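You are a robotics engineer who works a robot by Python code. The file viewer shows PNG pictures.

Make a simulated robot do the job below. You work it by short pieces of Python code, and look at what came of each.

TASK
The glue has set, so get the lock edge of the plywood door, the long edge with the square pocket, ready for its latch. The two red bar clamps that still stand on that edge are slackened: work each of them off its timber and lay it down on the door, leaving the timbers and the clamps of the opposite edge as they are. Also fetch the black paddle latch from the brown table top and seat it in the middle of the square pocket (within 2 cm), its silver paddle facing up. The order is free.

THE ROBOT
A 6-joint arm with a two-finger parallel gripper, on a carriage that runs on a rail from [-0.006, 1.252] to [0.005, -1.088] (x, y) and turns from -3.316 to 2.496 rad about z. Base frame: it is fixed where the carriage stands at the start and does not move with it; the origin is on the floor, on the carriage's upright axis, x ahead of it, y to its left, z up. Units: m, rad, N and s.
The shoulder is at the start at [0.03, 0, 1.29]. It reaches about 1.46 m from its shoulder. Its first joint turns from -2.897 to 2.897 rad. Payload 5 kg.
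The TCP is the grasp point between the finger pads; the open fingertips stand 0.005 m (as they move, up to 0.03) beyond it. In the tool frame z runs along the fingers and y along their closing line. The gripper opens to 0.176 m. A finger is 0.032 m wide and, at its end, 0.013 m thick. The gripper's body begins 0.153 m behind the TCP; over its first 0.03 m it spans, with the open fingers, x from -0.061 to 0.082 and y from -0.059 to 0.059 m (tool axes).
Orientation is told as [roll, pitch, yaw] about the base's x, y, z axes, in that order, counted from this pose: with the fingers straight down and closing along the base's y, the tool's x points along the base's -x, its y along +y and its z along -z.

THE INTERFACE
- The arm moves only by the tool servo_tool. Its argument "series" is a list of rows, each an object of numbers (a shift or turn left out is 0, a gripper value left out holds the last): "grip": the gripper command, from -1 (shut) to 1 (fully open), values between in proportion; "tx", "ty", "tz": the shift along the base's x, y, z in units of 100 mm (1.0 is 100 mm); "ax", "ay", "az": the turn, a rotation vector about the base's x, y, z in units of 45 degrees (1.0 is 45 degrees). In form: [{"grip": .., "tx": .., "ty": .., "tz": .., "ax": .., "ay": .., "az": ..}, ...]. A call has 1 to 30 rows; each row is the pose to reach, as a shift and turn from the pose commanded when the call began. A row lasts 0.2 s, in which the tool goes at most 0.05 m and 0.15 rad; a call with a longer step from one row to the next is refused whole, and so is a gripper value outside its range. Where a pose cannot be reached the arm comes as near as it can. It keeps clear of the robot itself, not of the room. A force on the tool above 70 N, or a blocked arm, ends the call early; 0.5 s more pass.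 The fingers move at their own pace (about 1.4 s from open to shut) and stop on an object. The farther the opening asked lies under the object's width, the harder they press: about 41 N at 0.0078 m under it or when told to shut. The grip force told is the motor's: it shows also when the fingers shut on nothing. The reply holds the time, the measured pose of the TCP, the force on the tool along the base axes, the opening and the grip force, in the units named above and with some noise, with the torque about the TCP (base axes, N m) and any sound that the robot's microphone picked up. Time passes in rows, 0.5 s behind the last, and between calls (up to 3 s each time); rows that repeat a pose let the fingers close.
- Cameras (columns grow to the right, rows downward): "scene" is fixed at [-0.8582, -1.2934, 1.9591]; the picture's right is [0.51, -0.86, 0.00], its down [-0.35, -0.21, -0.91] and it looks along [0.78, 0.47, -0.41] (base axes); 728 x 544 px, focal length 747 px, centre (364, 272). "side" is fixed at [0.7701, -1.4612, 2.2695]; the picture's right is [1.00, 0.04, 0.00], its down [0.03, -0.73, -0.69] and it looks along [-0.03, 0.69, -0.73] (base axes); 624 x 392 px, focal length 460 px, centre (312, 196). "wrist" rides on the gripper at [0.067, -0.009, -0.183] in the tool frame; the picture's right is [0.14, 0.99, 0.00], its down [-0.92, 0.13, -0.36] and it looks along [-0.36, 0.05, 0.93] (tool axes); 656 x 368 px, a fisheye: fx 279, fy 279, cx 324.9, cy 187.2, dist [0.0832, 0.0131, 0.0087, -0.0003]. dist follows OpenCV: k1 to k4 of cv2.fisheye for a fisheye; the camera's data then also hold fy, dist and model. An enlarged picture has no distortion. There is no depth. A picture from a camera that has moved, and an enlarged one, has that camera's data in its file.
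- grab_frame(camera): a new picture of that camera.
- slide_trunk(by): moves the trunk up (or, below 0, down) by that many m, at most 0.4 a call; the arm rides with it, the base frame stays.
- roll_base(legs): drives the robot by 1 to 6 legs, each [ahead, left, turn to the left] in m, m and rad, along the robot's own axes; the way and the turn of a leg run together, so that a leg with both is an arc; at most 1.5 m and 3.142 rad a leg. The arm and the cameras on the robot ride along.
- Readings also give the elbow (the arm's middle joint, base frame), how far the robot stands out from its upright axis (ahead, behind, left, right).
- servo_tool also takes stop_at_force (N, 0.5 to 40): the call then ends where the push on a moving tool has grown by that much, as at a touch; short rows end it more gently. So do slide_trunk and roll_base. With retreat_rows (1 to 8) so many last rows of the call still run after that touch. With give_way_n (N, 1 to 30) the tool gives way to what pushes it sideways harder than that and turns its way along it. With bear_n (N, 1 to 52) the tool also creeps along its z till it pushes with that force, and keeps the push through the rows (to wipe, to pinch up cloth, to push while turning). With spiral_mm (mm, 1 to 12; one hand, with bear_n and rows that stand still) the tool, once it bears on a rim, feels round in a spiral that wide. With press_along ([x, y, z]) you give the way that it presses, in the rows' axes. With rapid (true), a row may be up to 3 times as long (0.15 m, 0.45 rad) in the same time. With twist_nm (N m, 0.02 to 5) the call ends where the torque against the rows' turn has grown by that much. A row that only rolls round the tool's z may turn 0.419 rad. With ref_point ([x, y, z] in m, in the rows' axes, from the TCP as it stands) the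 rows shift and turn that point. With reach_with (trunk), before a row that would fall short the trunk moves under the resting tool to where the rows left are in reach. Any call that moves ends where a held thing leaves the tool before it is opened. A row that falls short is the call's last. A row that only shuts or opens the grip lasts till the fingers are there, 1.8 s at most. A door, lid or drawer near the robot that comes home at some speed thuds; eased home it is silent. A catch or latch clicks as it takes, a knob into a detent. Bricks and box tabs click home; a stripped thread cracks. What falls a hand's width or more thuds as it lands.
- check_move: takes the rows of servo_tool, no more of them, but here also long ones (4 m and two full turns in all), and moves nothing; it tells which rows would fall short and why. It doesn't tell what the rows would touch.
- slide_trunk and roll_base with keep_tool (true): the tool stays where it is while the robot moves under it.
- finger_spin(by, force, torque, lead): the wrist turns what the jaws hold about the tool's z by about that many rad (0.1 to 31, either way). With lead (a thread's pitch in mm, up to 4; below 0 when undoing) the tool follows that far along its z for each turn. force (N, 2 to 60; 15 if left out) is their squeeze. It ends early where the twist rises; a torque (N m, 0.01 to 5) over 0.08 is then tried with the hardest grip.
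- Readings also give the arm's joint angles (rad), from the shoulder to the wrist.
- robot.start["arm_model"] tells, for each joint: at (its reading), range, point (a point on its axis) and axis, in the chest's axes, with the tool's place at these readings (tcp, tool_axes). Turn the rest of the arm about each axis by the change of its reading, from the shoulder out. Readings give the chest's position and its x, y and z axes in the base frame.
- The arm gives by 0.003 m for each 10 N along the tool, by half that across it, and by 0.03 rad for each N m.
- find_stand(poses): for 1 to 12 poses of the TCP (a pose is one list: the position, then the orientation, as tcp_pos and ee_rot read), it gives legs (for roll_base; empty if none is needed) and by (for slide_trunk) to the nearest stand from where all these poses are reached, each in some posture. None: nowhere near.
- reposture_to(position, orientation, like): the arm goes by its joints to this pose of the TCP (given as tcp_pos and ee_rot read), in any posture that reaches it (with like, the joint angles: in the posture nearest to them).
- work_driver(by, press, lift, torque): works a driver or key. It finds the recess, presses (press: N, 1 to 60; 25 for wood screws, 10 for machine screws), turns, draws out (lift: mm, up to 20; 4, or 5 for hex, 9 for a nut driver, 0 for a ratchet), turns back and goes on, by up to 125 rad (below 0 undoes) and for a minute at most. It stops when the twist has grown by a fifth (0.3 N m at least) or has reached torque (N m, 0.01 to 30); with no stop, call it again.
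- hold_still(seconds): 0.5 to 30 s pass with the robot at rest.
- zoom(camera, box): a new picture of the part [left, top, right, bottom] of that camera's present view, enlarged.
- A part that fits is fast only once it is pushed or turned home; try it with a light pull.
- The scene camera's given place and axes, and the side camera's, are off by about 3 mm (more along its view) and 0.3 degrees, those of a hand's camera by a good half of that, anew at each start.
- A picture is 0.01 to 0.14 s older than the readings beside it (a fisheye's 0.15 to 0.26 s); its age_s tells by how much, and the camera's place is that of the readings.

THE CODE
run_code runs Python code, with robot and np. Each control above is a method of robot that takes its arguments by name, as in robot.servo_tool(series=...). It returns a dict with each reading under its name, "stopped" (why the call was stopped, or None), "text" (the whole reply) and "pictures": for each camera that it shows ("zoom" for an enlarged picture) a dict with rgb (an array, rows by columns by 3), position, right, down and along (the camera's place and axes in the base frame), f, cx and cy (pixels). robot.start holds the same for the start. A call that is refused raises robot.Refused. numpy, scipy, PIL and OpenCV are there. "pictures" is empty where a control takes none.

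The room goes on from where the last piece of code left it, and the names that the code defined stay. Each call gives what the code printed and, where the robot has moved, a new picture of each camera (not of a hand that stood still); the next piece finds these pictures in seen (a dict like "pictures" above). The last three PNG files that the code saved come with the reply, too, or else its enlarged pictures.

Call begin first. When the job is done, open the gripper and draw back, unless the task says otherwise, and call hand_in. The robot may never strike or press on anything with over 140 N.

Request:
begin()

```text
The code runs in /workdir/runs/start0.
time: 0.0
tcp_pos: [0.3134, -0.5903, 1.416]
ee_rot: [-0.001, -0.001, 0.0]
contact_force: [-0.4, -0.4, 0.6]
moment: [0.02, -0.04, 0.01]
width: 0.1762
gripper_force: 0.1
joint angles: [1.124, 0.258, 0.0, 1.749, 0.0, 1.136, -1.124]
elbow: [0.1225, -0.1875, 1.9077]
trunk travel left (down, up): [-0.257, 0.093]
robot x, y, heading: [0.0001, -0.001, -0.002]
stands out: [0.376, 0.247, 1.483, 1.318]
chest position: [-0.0004, 0.0008, 1.2908]
chest axes: [[1.0, 0.0, 0.0], [0.0, 1.0, 0.0], [0.0, 0.0, 1.0]]
at 0 s; pictures: scene, wrist, side
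```

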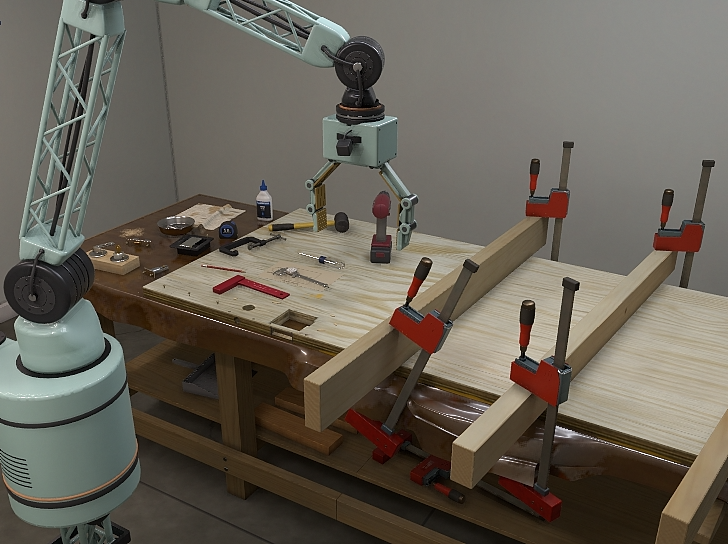

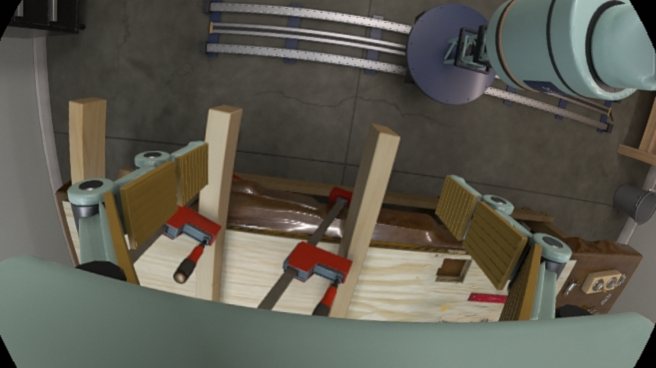

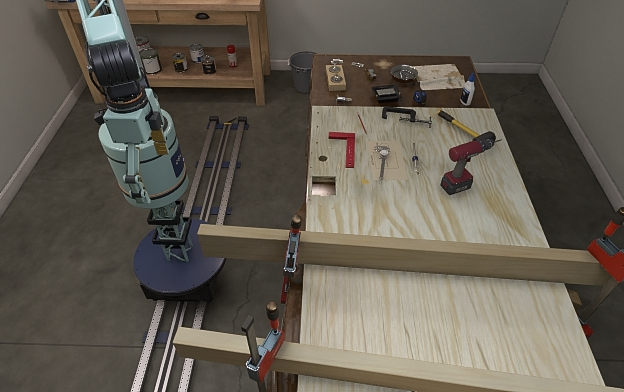

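```python
print(robot.start.keys())
print(robot.start['arm_model'])
for k,v in robot.start['pictures'].items():
    print(k,{a:b for a,b in v.items() if a!='rgb'})
from PIL import Image
def sv(rgb,n): Image.fromarray(np.asarray(rgb).astype(np.uint8)).save(n)
r=robot.zoom(camera='scene',box=[290,230,610,544]); sv(r['pictures']['zoom']['rgb'],'a.png'); print(r['text'])
print({a:b for a,b in r['pictures']['zoom'].items() if a!='rgb'})
r=robot.zoom(camera='side',box=[160,190,400,392]); sv(r['pictures']['zoom']['rgb'],'b.png')
r=robot.zoom(camera='side',box=[300,45,500,210]); sv(r['pictures']['zoom']['rgb'],'c.png')
```

```text
dict_keys(['stopped', 'text', 'time', 'tcp_pos', 'ee_rot', 'contact_force', 'moment', 'width', 'gripper_force', 'joint angles', 'elbow', 'trunk travel left (down, up)', 'robot x, y, heading', 'stands out', 'chest position', 'chest axes', 'pictures', 'arm_model'])
{'at': [1.12329, 0.25779, 0.0, 1.7483, 0.0, 1.13551, -1.12329], 'range': [[-2.86234, 2.86234], [-1.46608, 2.05949], [0.0, 0.0], [0.03491, 2.56563], [-2.86234, 2.86234], [-2.00713, 2.00713], [-3.00197, 3.00197]], 'point': [[0.03, 0.0, -0.178], [0.03, 0.0, 0.0], [0.0515, -0.0448, 0.1884], [0.1205, -0.1886, 0.6166], [0.1878, -0.3288, 0.594], [0.3133, -0.5902, 0.4591], [0.3133, -0.5902, 0.3891]], 'axis': [[0.0, 0.0, -1.0], [0.9016, 0.4327, 0.0], [0.0, 0.0, 0.0], [0.9016, 0.4327, 0.0], [0.3923, -0.8175, -0.4217], [0.9015, 0.4327, -0.0001], [-0.0001, 0.0, -1.0]], 'slides': [False, False, False, False, False, False, False], 'tcp': [0.3132, -0.5902, 0.1261], 'tool_axes': [[-1.0, 0.0, 0.0001], [0.0, 1.0, 0.0], [-0.0001, 0.0, -1.0]]}
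scene {'position': array([-0.8582, -1.2934,  1.9591]), 'right': array([ 0.5099, -0.8602,  0.    ]), 'down': array([-0.3521, -0.2087, -0.9124]), 'along': array([ 0.7849,  0.4652, -0.4093]), 'f': 747.3, 'cx': 364.0, 'cy': 272.0, 'age_s': 0.043}
wrist {'position': array([ 0.2471, -0.6005,  1.6001]), 'right': array([-1.389e-01,  9.903e-01, -1.000e-04]), 'down': array([0.923 , 0.1294, 0.3623]), 'along': array([ 0.3587,  0.0503, -0.9321]), 'f': 279.0, 'cx': 324.9, 'cy': 187.2, 'fy': 279.0, 'dist': array([ 0.0832,  0.0131,  0.0087, -0.0003]), 'model': 'fisheye', 'age_s': 0.187}
side {'position': array([ 0.7701, -1.4612,  2.2695]), 'right': array([0.9992, 0.0395, 0.    ]), 'down': array([ 0.0287, -0.7259, -0.6872]), 'along': array([-0.0272,  0.6866, -0.7265]), 'f': 460.3, 'cx': 312.0, 'cy': 196.0, 'age_s': 0.047}
1.73 times; it has an f, cx and cy of its own
{'position': array([-0.8582, -1.2934,  1.9591]), 'right': array([ 0.5099, -0.8602,  0.    ]), 'down': array([-0.3521, -0.2087, -0.9124]), 'along': array([ 0.7849,  0.4652, -0.4093]), 'f': 1294.7, 'cx': 215.0, 'cy': 72.8, 'age_s': 0.043}
at 0 s; pictures: a.png, b.png, c.png
```

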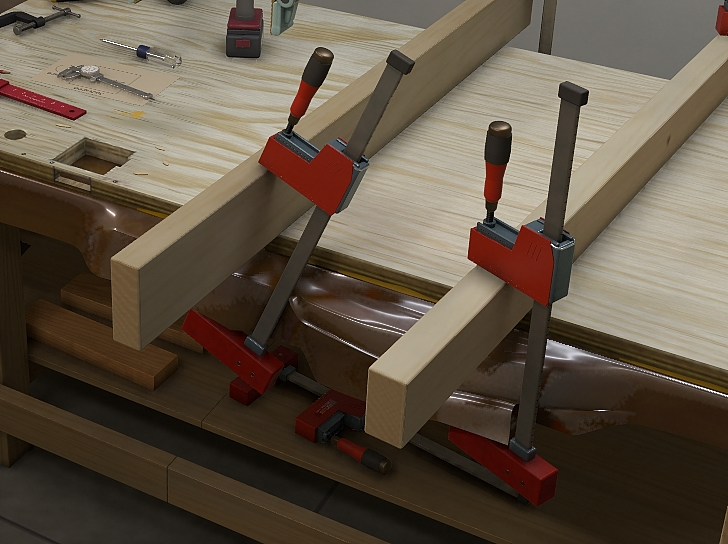

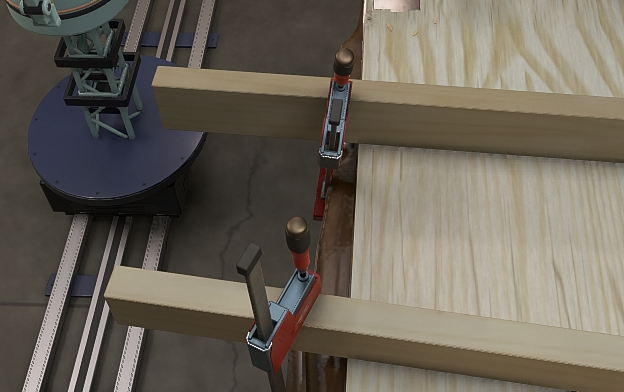

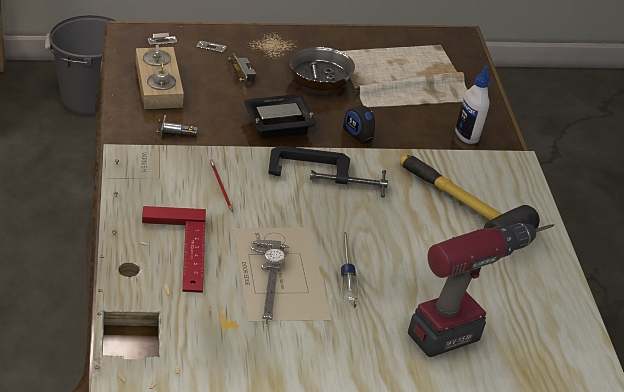

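```python
import cv2
from scipy.spatial.transform import Rotation as Rot
Z={}
def zm(cam,box,name):
    r=robot.zoom(camera=cam,box=box); p=r['pictures']['zoom']; Z[name]=p; sv(p['rgb'],name+'.png'); return p
zm('scene',[330,245,510,480],'a')
zm('scene',[460,265,620,535],'b')
zm('side',[355,70,425,120],'c')
```

```text
at 0 s; pictures: a.png, b.png, c.png
```

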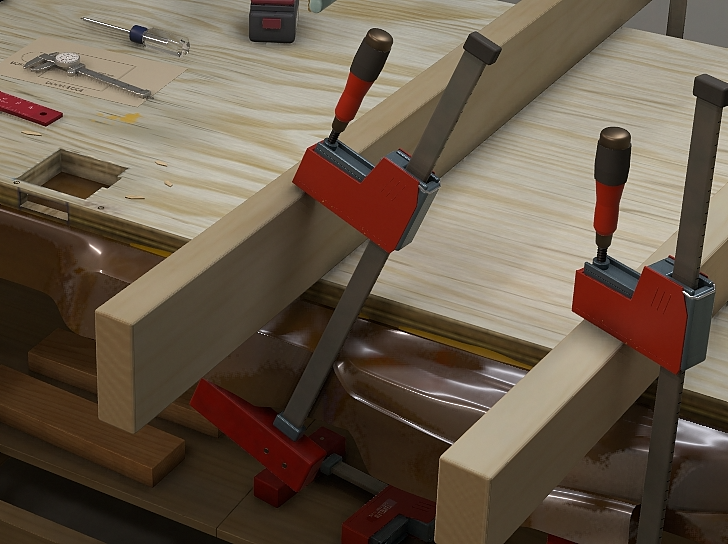

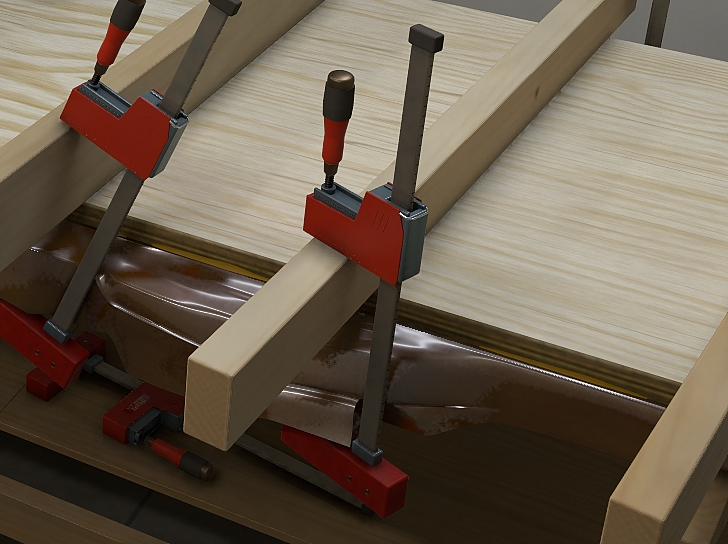

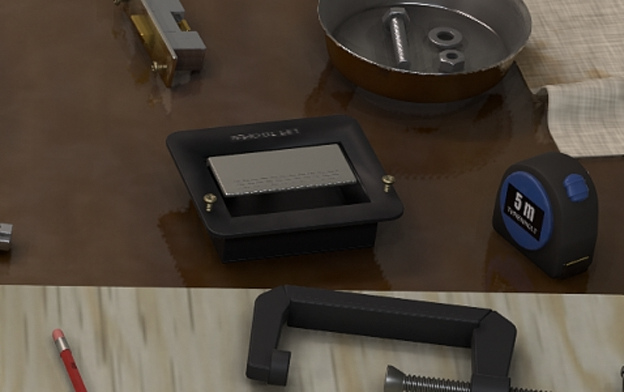

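```python
np.set_printoptions(precision=4,suppress=True,linewidth=160)
S0=robot.start['pictures']
def ray(p,u,v):
    if p.get('model')=='fisheye':
        K=np.array([[p['f'],0,p['cx']],[0,p['fy'],p['cy']],[0,0,1.]])
        xd=(u-p['cx'])/p['f']; yd=(v-p['cy'])/p['fy']; rd=np.hypot(xd,yd); th=rd; k=p['dist']
        for i in range(30):
            f=th*(1+k[0]*th**2+k[1]*th**4+k[2]*th**6+k[3]*th**8)-rd
            df=1+3*k[0]*th**2+5*k[1]*th**4+7*k[2]*th**6+9*k[3]*th**8
            th-=f/df
        s=np.sin(th)/max(rd,1e-9)
        d=xd*s*p['right']+yd*s*p['down']+np.cos(th)*p['along']
    else:
        d=(u-p['cx'])/p['f']*p['right']+(v-p['cy'])/p['f']*p['down']+p['along']
    return np.array(p['position']),d/np.linalg.norm(d)
def proj(p,X):
    X=np.asarray(X,float)-p['position']; x,y,z=X@p['right'],X@p['down'],X@p['along']
    if p.get('model')=='fisheye':
        r=np.hypot(x,y); th=np.arctan2(r,z); k=p['dist']
        rd=th*(1+k[0]*th**2+k[1]*th**4+k[2]*th**6+k[3]*th**8)
        return np.stack([p['cx']+p['f']*rd*x/r,p['cy']+p['fy']*rd*y/r],-1)
    return np.stack([p['cx']+p['f']*x/z,p['cy']+p['f']*y/z],-1)
def tri(*obs):
    A=np.zeros((3,3));b=np.zeros(3);rs=[]
    for p,u,v in obs:
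        o,d=ray(p,u,v); M=np.eye(3)-np.outer(d,d); A+=M;b+=M@o; rs.append((o,M))
    X=np.linalg.solve(A,b)
    return X,[round(float(np.linalg.norm(M@(X-o))),4) for o,M in rs]
def onz(p,u,v,z):
    o,d=ray(p,u,v); return o+d*(z-o[2])/d[2]
def onpl(p,u,v,ax,val):
    o,d=ray(p,u,v); return o+d*(val-o[ax])/d[ax]
sc,sd,wr=S0['scene'],S0['side'],S0['wrist']
zm('side',[265,205,325,315],'s1')
zm('side',[230,290,310,392],'s2')
zm('side',[295,160,355,210],'s3')
```

```text
at 0 s; pictures: s1.png, s2.png, s3.png
```

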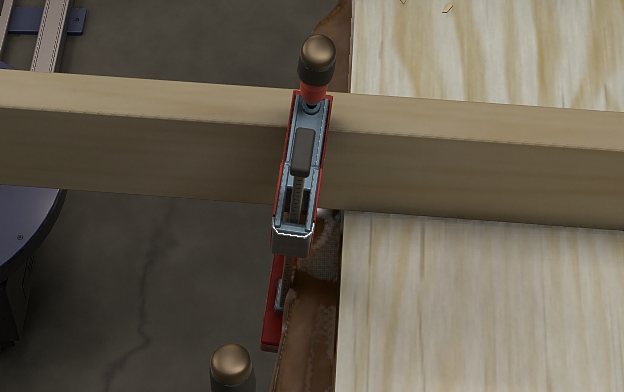

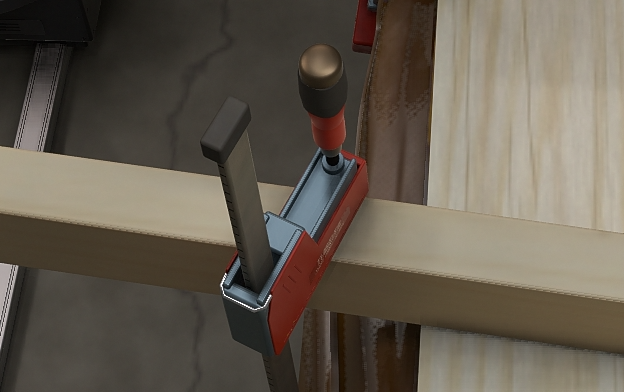

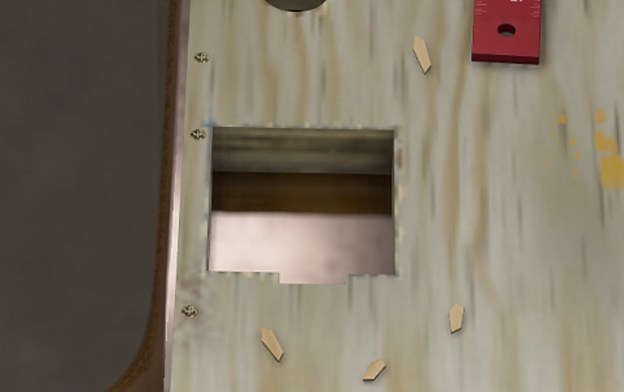

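```python
a,b,c,s1,s2,s3=[Z[k] for k in ['a','b','c','s1','s2','s3']]
print('A handle top',tri((a,379,36),(s1,317,48)))
print('A bar top',tri((a,484,42),(s1,303,142)))
print('A screw base',tri((a,331,143),(s1,311,107)))
print('A lower collar',tri((a,290,425),(s1,284,295)))
print('B handle top',tri((b,341,77),(s2,321,62)))
print('B bar top',tri((b,426,32),(s2,225,122)))
print('B screw base',tri((b,329,188),(s2,332,165)))
print('timber1 end top corners',tri((sc,304.5,378),(sd,200.5,224.5)),tri((sc,320,385),(sd,198,233)))
print('timber2 end top corners',tri((sc,452.5,441),(sd,178,329)),tri((sc,475,451),(sd,173,342)))
print('pocket', tri((a,61,149),(s3,394,130)), tri((a,15,180),(s3,212,127)), tri((a,129,169),(s3,396,274)))
print('latch', tri((sc,193,241),(c,282,168)))
for n in ['a','b']:
    pass
zm('scene',[255,290,335,350],'p1')
zm('scene',[160,215,240,275],'p2')
```

```text
A handle top (array([ 0.6875, -0.5609,  1.2228]), [0.0042, 0.0042])
A bar top (array([ 0.6847, -0.6803,  1.2454]), [0.0017, 0.0017])
A screw base (array([ 0.6756, -0.5138,  1.0863]), [0.0057, 0.0057])
A lower collar (array([ 0.6348, -0.4895,  0.7242]), [0.005, 0.005])
B handle top (array([ 0.6417, -0.8431,  1.1967]), [0.004, 0.004])
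B bar top (array([ 0.5993, -0.9414,  1.2931]), [0.0037, 0.0037])
B screw base (array([ 0.6409, -0.8436,  1.0516]), [0.0054, 0.0054])
timber1 end top corners (array([ 0.3364, -0.4318,  1.028 ]), [0.007, 0.007]) (array([ 0.3357, -0.4723,  1.0256]), [0.0037, 0.0037])
timber2 end top corners (array([ 0.3404, -0.8072,  0.991 ]), [0.0097, 0.0097]) (array([ 0.3366, -0.8549,  0.991 ]), [0.0043, 0.0043])
pocket (array([ 0.8143, -0.0342,  0.8931]), [0.0054, 0.0054]) (array([ 0.7143, -0.0329,  0.8909]), [0.0059, 0.0059]) (array([ 0.8159, -0.1428,  0.8917]), [0.0047, 0.0047])
latch (array([1.0754, 0.6025, 0.9034]), [0.005, 0.005])
at 0 s; pictures: p1.png, p2.png
```

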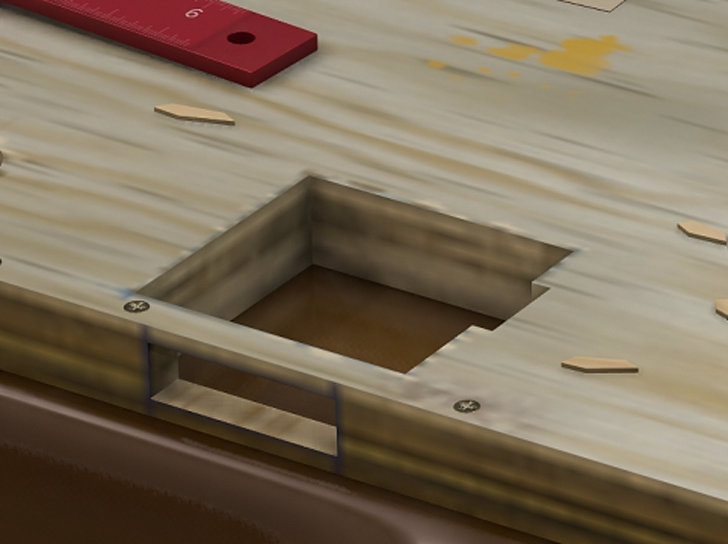

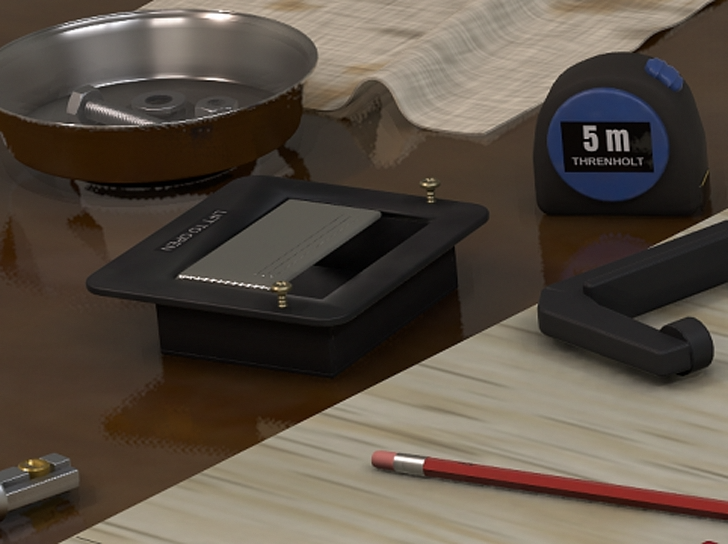

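```python
R0=np.array([[-1,0,0],[0,1,0],[0,0,-1.]])
def Rof(e): return Rot.from_euler('xyz',e).as_matrix()@R0
def eof(R): return Rot.from_matrix(R@R0.T).as_euler('xyz')
def rv(ax,deg): 
    ax=np.array(ax,float); return Rot.from_rotvec(ax/np.linalg.norm(ax)*np.radians(deg)).as_matrix()
def Rzy(z,y):
    z=np.array(z,float);z/=np.linalg.norm(z);y=np.array(y,float);y-=z*(y@z);y/=np.linalg.norm(y)
    return np.stack([np.cross(y,z),y,z],1)
st={'r':robot.start,'p':np.array(robot.start['tcp_pos']),'R':Rof(robot.start['ee_rot']),'g':1.0}
def show(r,full=False):
    st['r']=r
    print('t',r['time'],'p',np.array(r['tcp_pos']),'e',np.array(r['ee_rot']),'F',r['contact_force'],'M',r['moment'],'w',r['width'],'gf',r['gripper_force'],'stop',r['stopped'])
    if full: print(r['text'])
    else:
        known=('time','tcp_pos','ee_rot','contact_force','moment','width','gripper_force','joint angles','elbow','trunk travel','robot x','stands out','chest')
        for l in r['text'].split('\n'):
            if l.strip() and not l.startswith(known): print('   >>',l)
def sync():
    r=st['r']; st['p']=np.array(r['tcp_pos']); st['R']=Rof(r['ee_rot'])
def row(p,R,g=None):
    d=(np.array(p)-st['p'])/0.1; w=Rot.from_matrix(R@st['R'].T).as_rotvec()/(np.pi/4)
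    o=dict(tx=float(d[0]),ty=float(d[1]),tz=float(d[2]),ax=float(w[0]),ay=float(w[1]),az=float(w[2]))
    if g is not None:o['grip']=float(g)
    return o
def interp(p0,Ra,p1,Rb,v=0.035,w=0.1,ease=True):
    dr=Rot.from_matrix(Rb@Ra.T).as_rotvec(); D=np.linalg.norm(np.array(p1)-p0)
    n=max(D/v,np.linalg.norm(dr)/w)
    if ease:
        n=int(np.ceil(n))+2
        wt=np.ones(n); 
        if n>=5: wt[0]=wt[-1]=0.33; wt[1]=wt[-2]=0.67
        elif n>=3: wt[0]=wt[-1]=0.5
        s=np.cumsum(wt)/wt.sum()
    else:
        n=max(1,int(np.ceil(n))); s=np.arange(1,n+1)/n
    return [(p0+(np.array(p1)-p0)*t,Rot.from_rotvec(dr*t).as_matrix()@Ra) for t in s]
def run(poses,g=None,quiet=False,**kw):
    for i in range(0,len(poses),30):
        ch=poses[i:i+30]
        r=robot.servo_tool(series=[row(p,R,g) for p,R in ch],**kw)
        st['r']=r
        if not quiet or r['stopped']: show(r)
        if r['stopped']:
            sync(); return r
        st['p'],st['R']=np.array(ch[-1][0]),ch[-1][1]
        e=np.linalg.norm(np.array(r['tcp_pos'])-st['p'])
        if e>0.02: 
            print('!! off by',e); sync(); return r
    return r
def go(p=None,R=None,d=None,g=None,v=0.035,w=0.1,ease=True,**kw):
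    if p is None: p=st['p']+(np.array(d) if d is not None else 0)
    if R is None: R=st['R']
    return run(interp(st['p'],st['R'],np.array(p,float),R,v,w,ease),g=g,**kw)
def chk(poses):
    r=robot.check_move(series=[row(p,R) for p,R in poses]); print(r['text']); return r
def gw(w): return w/0.176*2-1
def grip(g,n=2):
    r=robot.servo_tool(series=[{'grip':float(g)}]*n); show(r); return r
def grab(cam,name):
    p=robot.grab_frame(camera=cam)['pictures'][cam]; Z[name]=p; sv(p['rgb'],name+'.png'); return p
def J(): 
    r=st['r']; print('J',r['joint angles'],'elbow',r['elbow'],'base',r['robot x, y, heading'],'chest',r['chest position'],r['trunk travel left (down, up)'],r['stands out'])
J()
chk([([0.5,-0.62,1.42],R0)])
chk([([0.40,-0.62,1.30],rv([0,1,0],-45)@R0)])
chk([([0.55,-0.63,1.18],rv([0,1,0],-90)@R0)])
```

```text
J [1.124, 0.258, 0.0, 1.749, 0.0, 1.136, -1.124] elbow [0.1225, -0.1875, 1.9077] base [0.0001, -0.001, -0.002] chest [-0.0004, 0.0008, 1.2908] [-0.257, 0.093] [0.376, 0.247, 1.483, 1.318]
every row is in reach
every row is in reach
every row is in reach
at 0 s; pictures: scene, wrist, side
```

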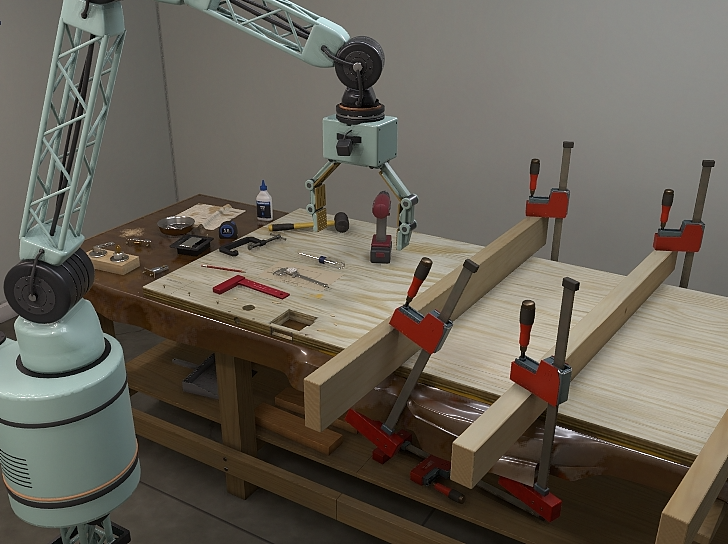

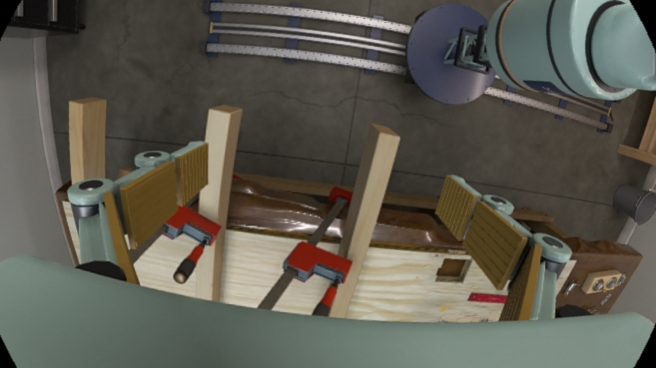

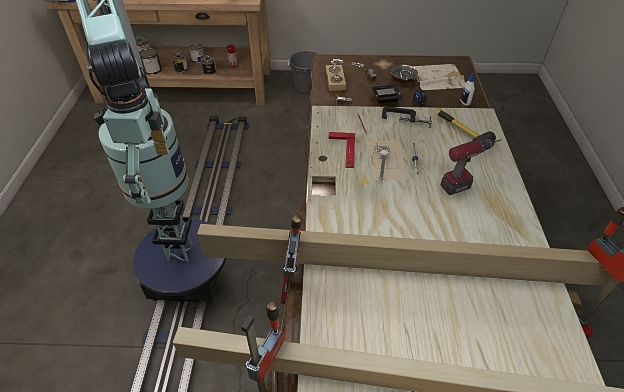

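```python
go([0.40,-0.63,1.22],rv([0,1,0],-65)@R0); J()
robot.hold_still(seconds=0.5)
w1=grab('wrist','w1')
zm('wrist',[240,40,480,330],'w1z')
```

```text
t 3.3 p [ 0.3996 -0.6302  1.2196] e [ 0.    -1.135  0.001] F [0.1, 0.2, -0.2] M [-0.01, 0.01, -0.04] w 0.1762 gf 0.0 stop None
   >> joints allow a turn about the tool's z of: [5.76, -0.175]
J [1.464, 0.641, 0.0, 2.138, 1.504, 1.127, -2.74] elbow [0.0764, -0.4214, 1.7854] base [0.0001, -0.001, -0.002] chest [-0.0005, 0.001, 1.2909] [-0.257, 0.093] [0.41, 0.247, 1.483, 1.318]
at 4 s; pictures: scene, wrist, side, w1.png, w1z.png
```

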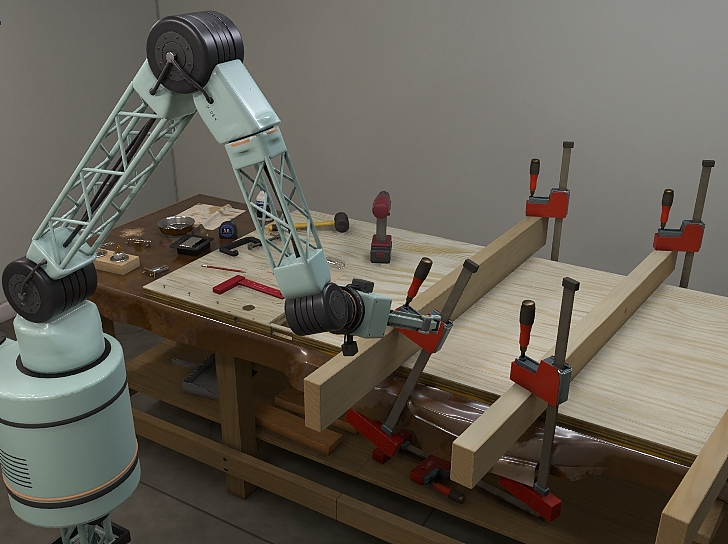

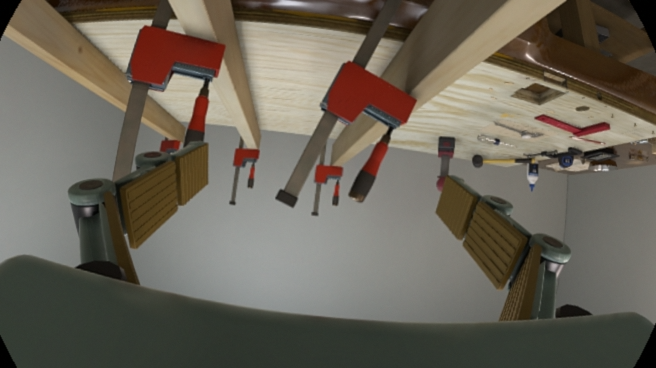

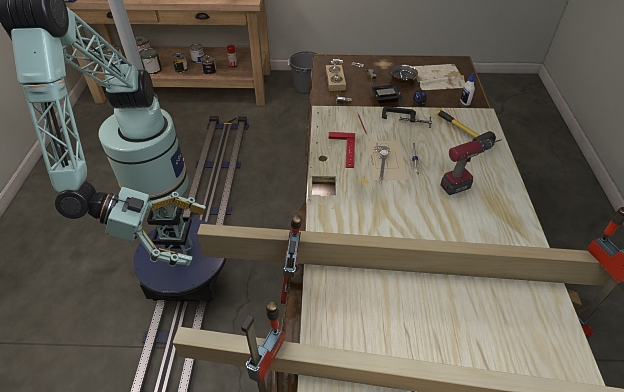

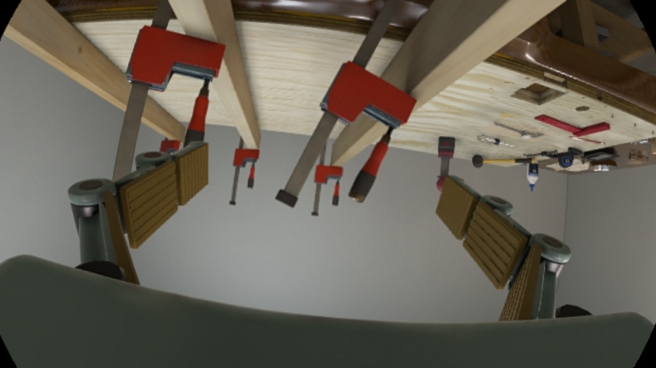

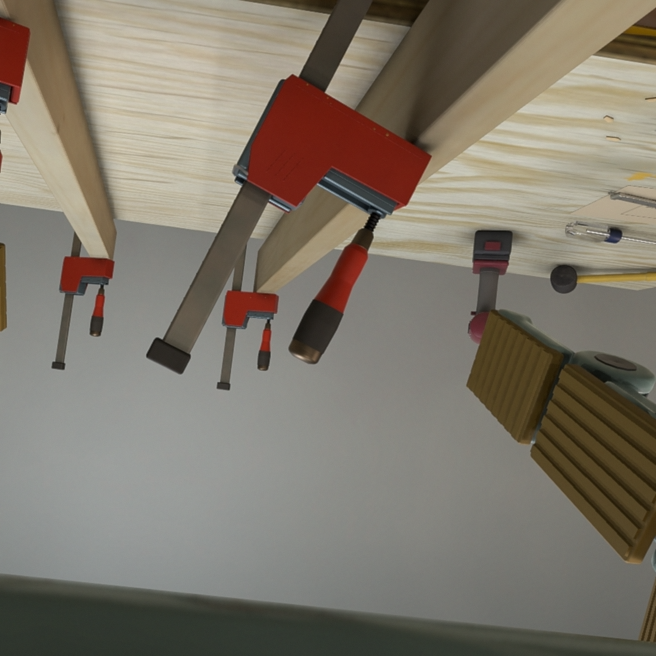

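```python
go([0.36,-0.64,1.10],rv([0,1,0],-45)@R0); J()
robot.hold_still(seconds=0.5)
w2=grab('wrist','w2')
zm('wrist',[250,20,480,300],'w2a')
zm('wrist',[80,20,310,300],'w2b')
```

```text
t 5.5 p [ 0.3607 -0.6407  1.102 ] e [ 0.    -0.79   0.005] F [-1.4, -0.1, -0.5] M [0.04, -0.05, 0.03] w 0.1762 gf 0.0 stop None
   >> joints allow a turn about the tool's z of: [5.585, -0.349]
J [1.426, 0.689, 0.0, 2.107, 1.367, 0.799, -2.655] elbow [0.095, -0.445, 1.7614] base [0.0001, -0.001, -0.002] chest [-0.0007, 0.0007, 1.2909] [-0.257, 0.093] [0.375, 0.247, 1.483, 1.318]
at 6 s; pictures: scene, wrist, side, w2.png, w2a.png, w2b.png
```

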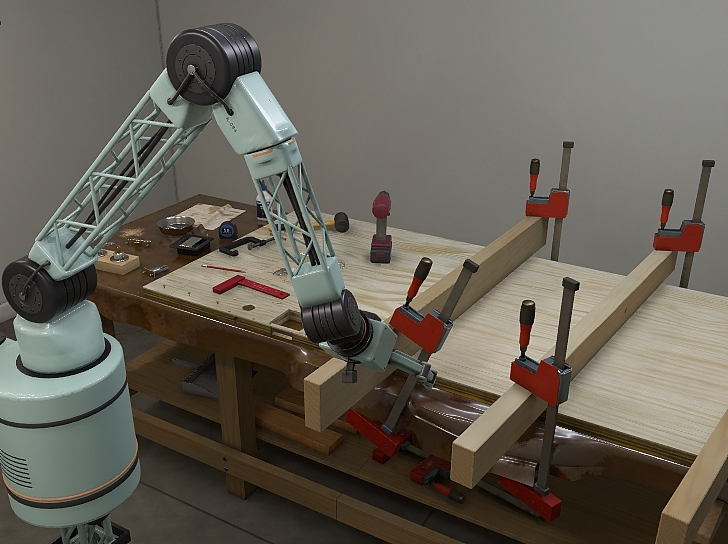

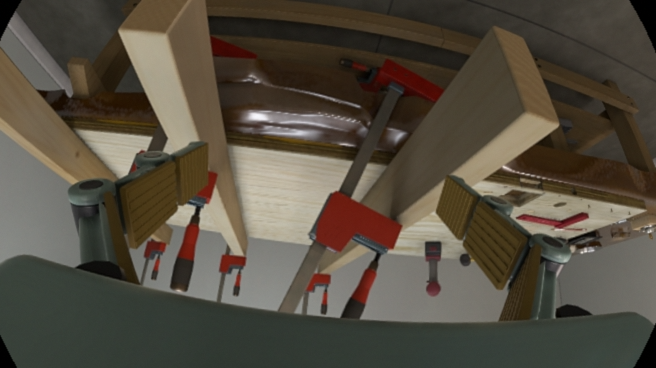

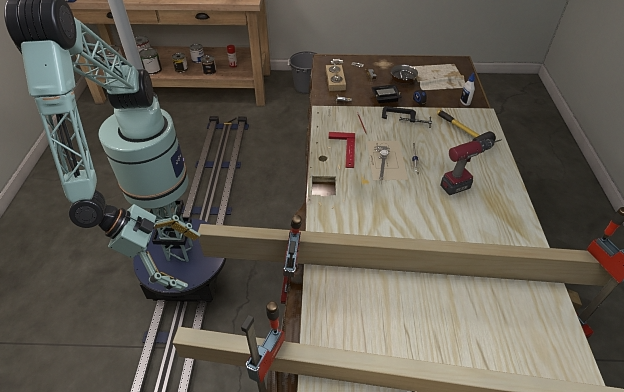

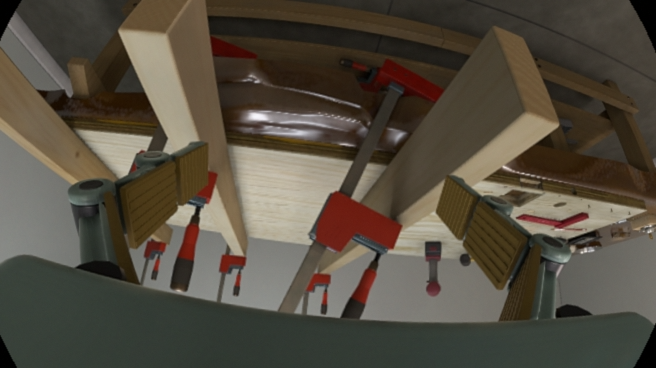

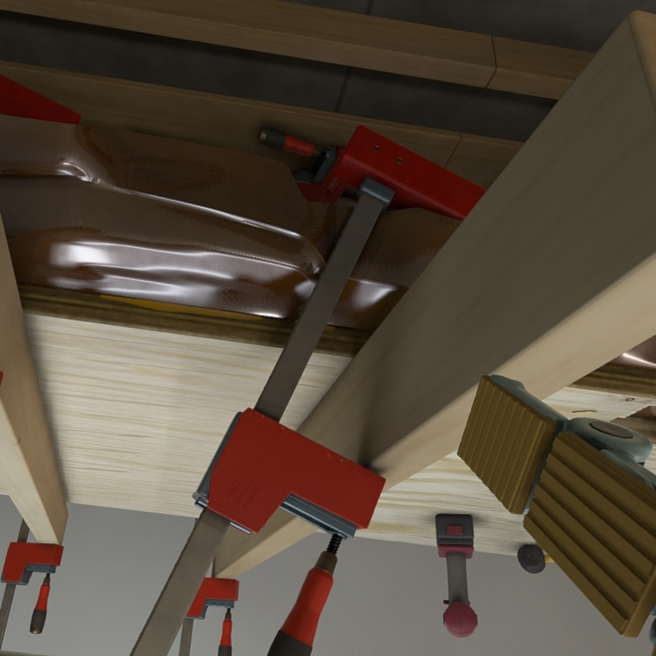

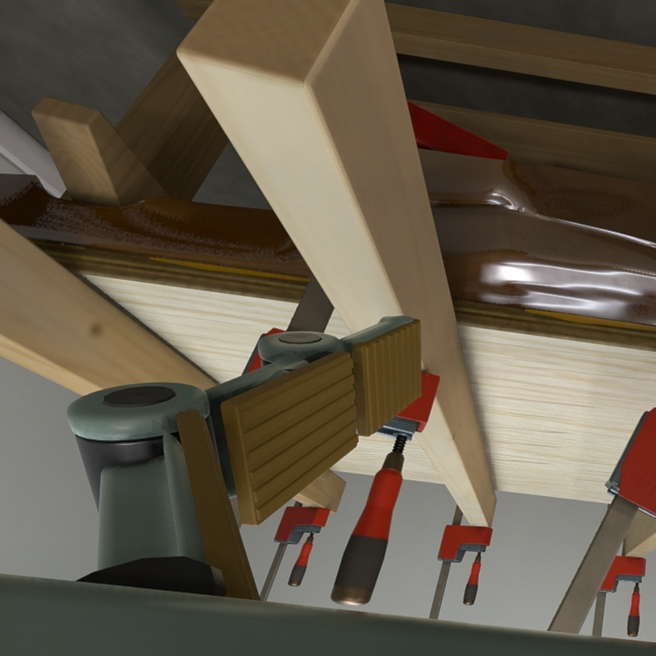

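```python
w1z,w2a,w2b=Z['w1z'],Z['w2a'],Z['w2b']
PA={}
for n,obs in {
 'nose_b':[(w1z,431,155),(w2a,385,480),(a,292,181)],
 'nose_t':[(w1z,405,206),(w2a,366,528),(a,308,148)],
 'back_b':[(w1z,293,75),(w2a,250,408),(a,390,251)],
 'step_t':[(w1z,298,205),(w2a,258,531),(a,384,158)],
 'back_t':[(w1z,247,176),(w2a,209,503),(a,419,181)],
 'cap':[(w1z,168,355),(a,483,48),(s1,303,150)],
 'handle':[(w1z,304,357),(a,379,36),(s1,317,48)],
 'collar':[(w2a,376,192),(a,290,426),(s1,284,295)],
 'low_bb':[(w2a,360,125),(a,297,492)],
 'tim1':[(w2,559,124),(sc,304.5,378),(sd,200.5,224.5)],
 'tim2':[(w2b,178,52),(sc,475,451),(sd,173,342)],
 }.items():
    X,e=tri(*obs); PA[n]=X; print(n,X,e)
go([0.36,-0.64,1.22],rv([0,1,0],-45)@R0,quiet=True)
go([0.33,-0.98,1.20],rv([0,1,0],-52)@R0); J()
robot.hold_still(seconds=0.5)
w3=grab('wrist','w3')
zm('wrist',[230,0,480,300],'w3a')
```

```text
nose_b [ 0.677  -0.4627  1.0241] [0.0039, 0.0014, 0.0046]
nose_t [ 0.6814 -0.4801  1.0708] [0.0021, 0.0012, 0.0033]
back_b [ 0.6498 -0.5994  0.9843] [0.003, 0.003, 0.006]
step_t [ 0.6703 -0.5797  1.088 ] [0.0021, 0.002, 0.004]
back_t [ 0.6638 -0.6258  1.0721] [0.0038, 0.0029, 0.0066]
cap [ 0.686  -0.6781  1.2338] [0.0031, 0.0048, 0.0032]
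handle [ 0.6886 -0.558   1.2195] [0.0027, 0.0053, 0.0043]
collar [ 0.634  -0.4869  0.7189] [0.0042, 0.0062, 0.0045]
low_bb [ 0.5903 -0.5183  0.6712] [0.0016, 0.0016]
tim1 [ 0.335  -0.4305  1.0254] [0.0037, 0.0083, 0.0063]
tim2 [ 0.3364 -0.8525  0.9866] [0.0035, 0.0056, 0.0047]
t 10.4 p [ 0.3309 -0.98    1.2015] e [ 0.006 -0.9    0.   ] F [0.4, 0.4, -0.8] M [-0.03, 0.0, -0.04] w 0.1762 gf 0.0 stop None
   >> joints allow a turn about the tool's z of: [4.887, -0.873]
J [1.529, 0.969, 0.0, 1.166, 0.993, 1.208, -2.009] elbow [0.0502, -0.5606, 1.6221] base [0.0001, -0.001, -0.002] chest [-0.0003, 0.0011, 1.2909] [-0.257, 0.093] [0.345, 0.247, 1.483, 1.318]
at 11 s; pictures: scene, wrist, side, w3.png, w3a.png
```

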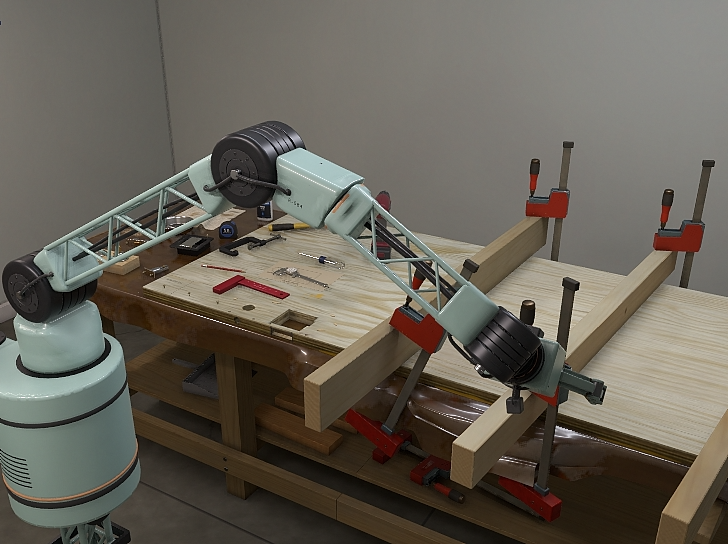

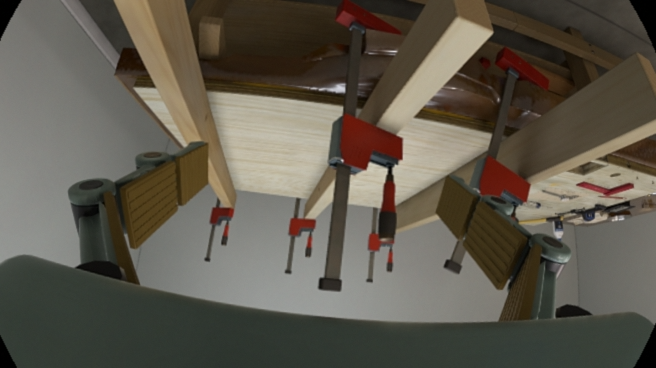

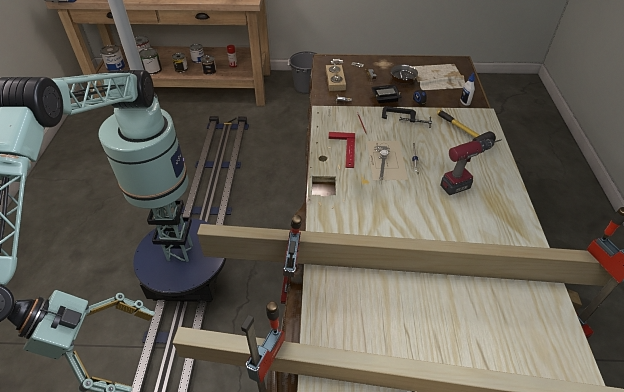

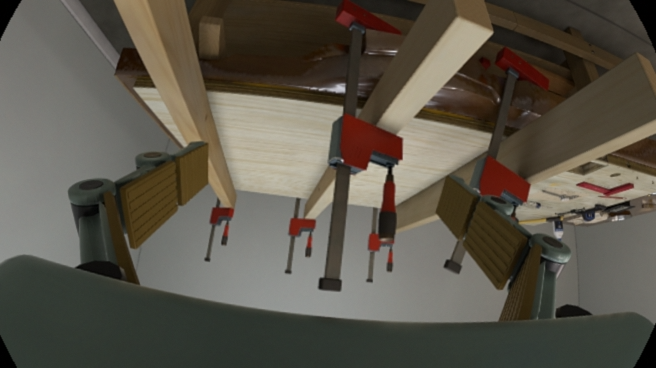

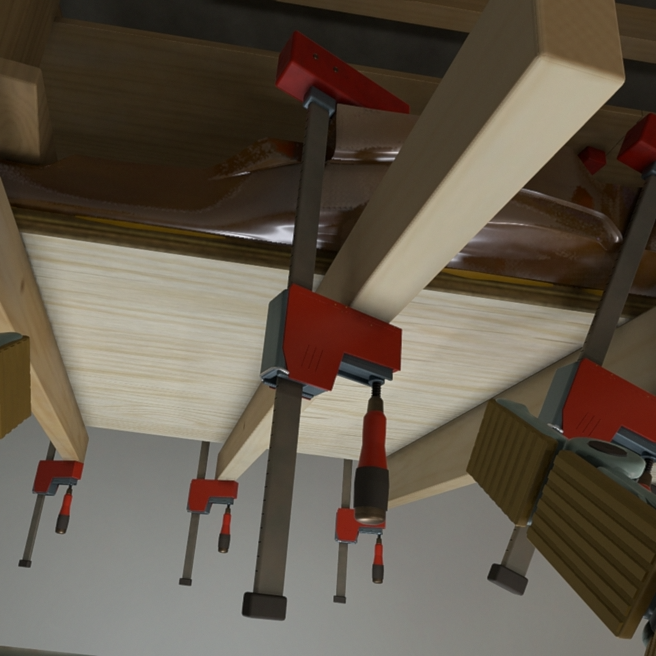

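```python
zm('wrist',[430,30,580,290],'w3b')
go([0.40,-1.06,1.17],rv([0,0,1],20)@rv([0,1,0],-55)@R0); J()
robot.hold_still(seconds=0.5)
w4=grab('wrist','w4')
zm('wrist',[230,0,480,320],'w4a')
zm('wrist',[430,30,580,290],'w4b')
sv(Z['w3b']['rgb'],'w3b.png')
```

```text
t 12.7 p [ 0.384  -1.0426  1.1767] e [ 0.008 -0.947  0.265] F [0.4, -0.2, -0.6] M [0.03, -0.07, 0.03] w 0.1762 gf 0.0 stop None
   >> out of reach, approached as far as the arm can: row 5 (row 5: the arm is stretched; short by 0.015 m and 0.052 rad)
   >> joints allow a turn about the tool's z of: [4.712, -1.222]
!! off by 0.024569289774024915
J [1.485, 1.4, 0.0, 0.236, 0.93, 1.686, -1.728] elbow [0.0839, -0.646, 1.3544] base [0.0001, -0.001, -0.002] chest [-0.0003, 0.0005, 1.2909] [-0.257, 0.093] [0.424, 0.247, 1.483, 1.318]
at 13 s; pictures: scene, wrist, side, w4a.png, w4b.png, w3b.png
```

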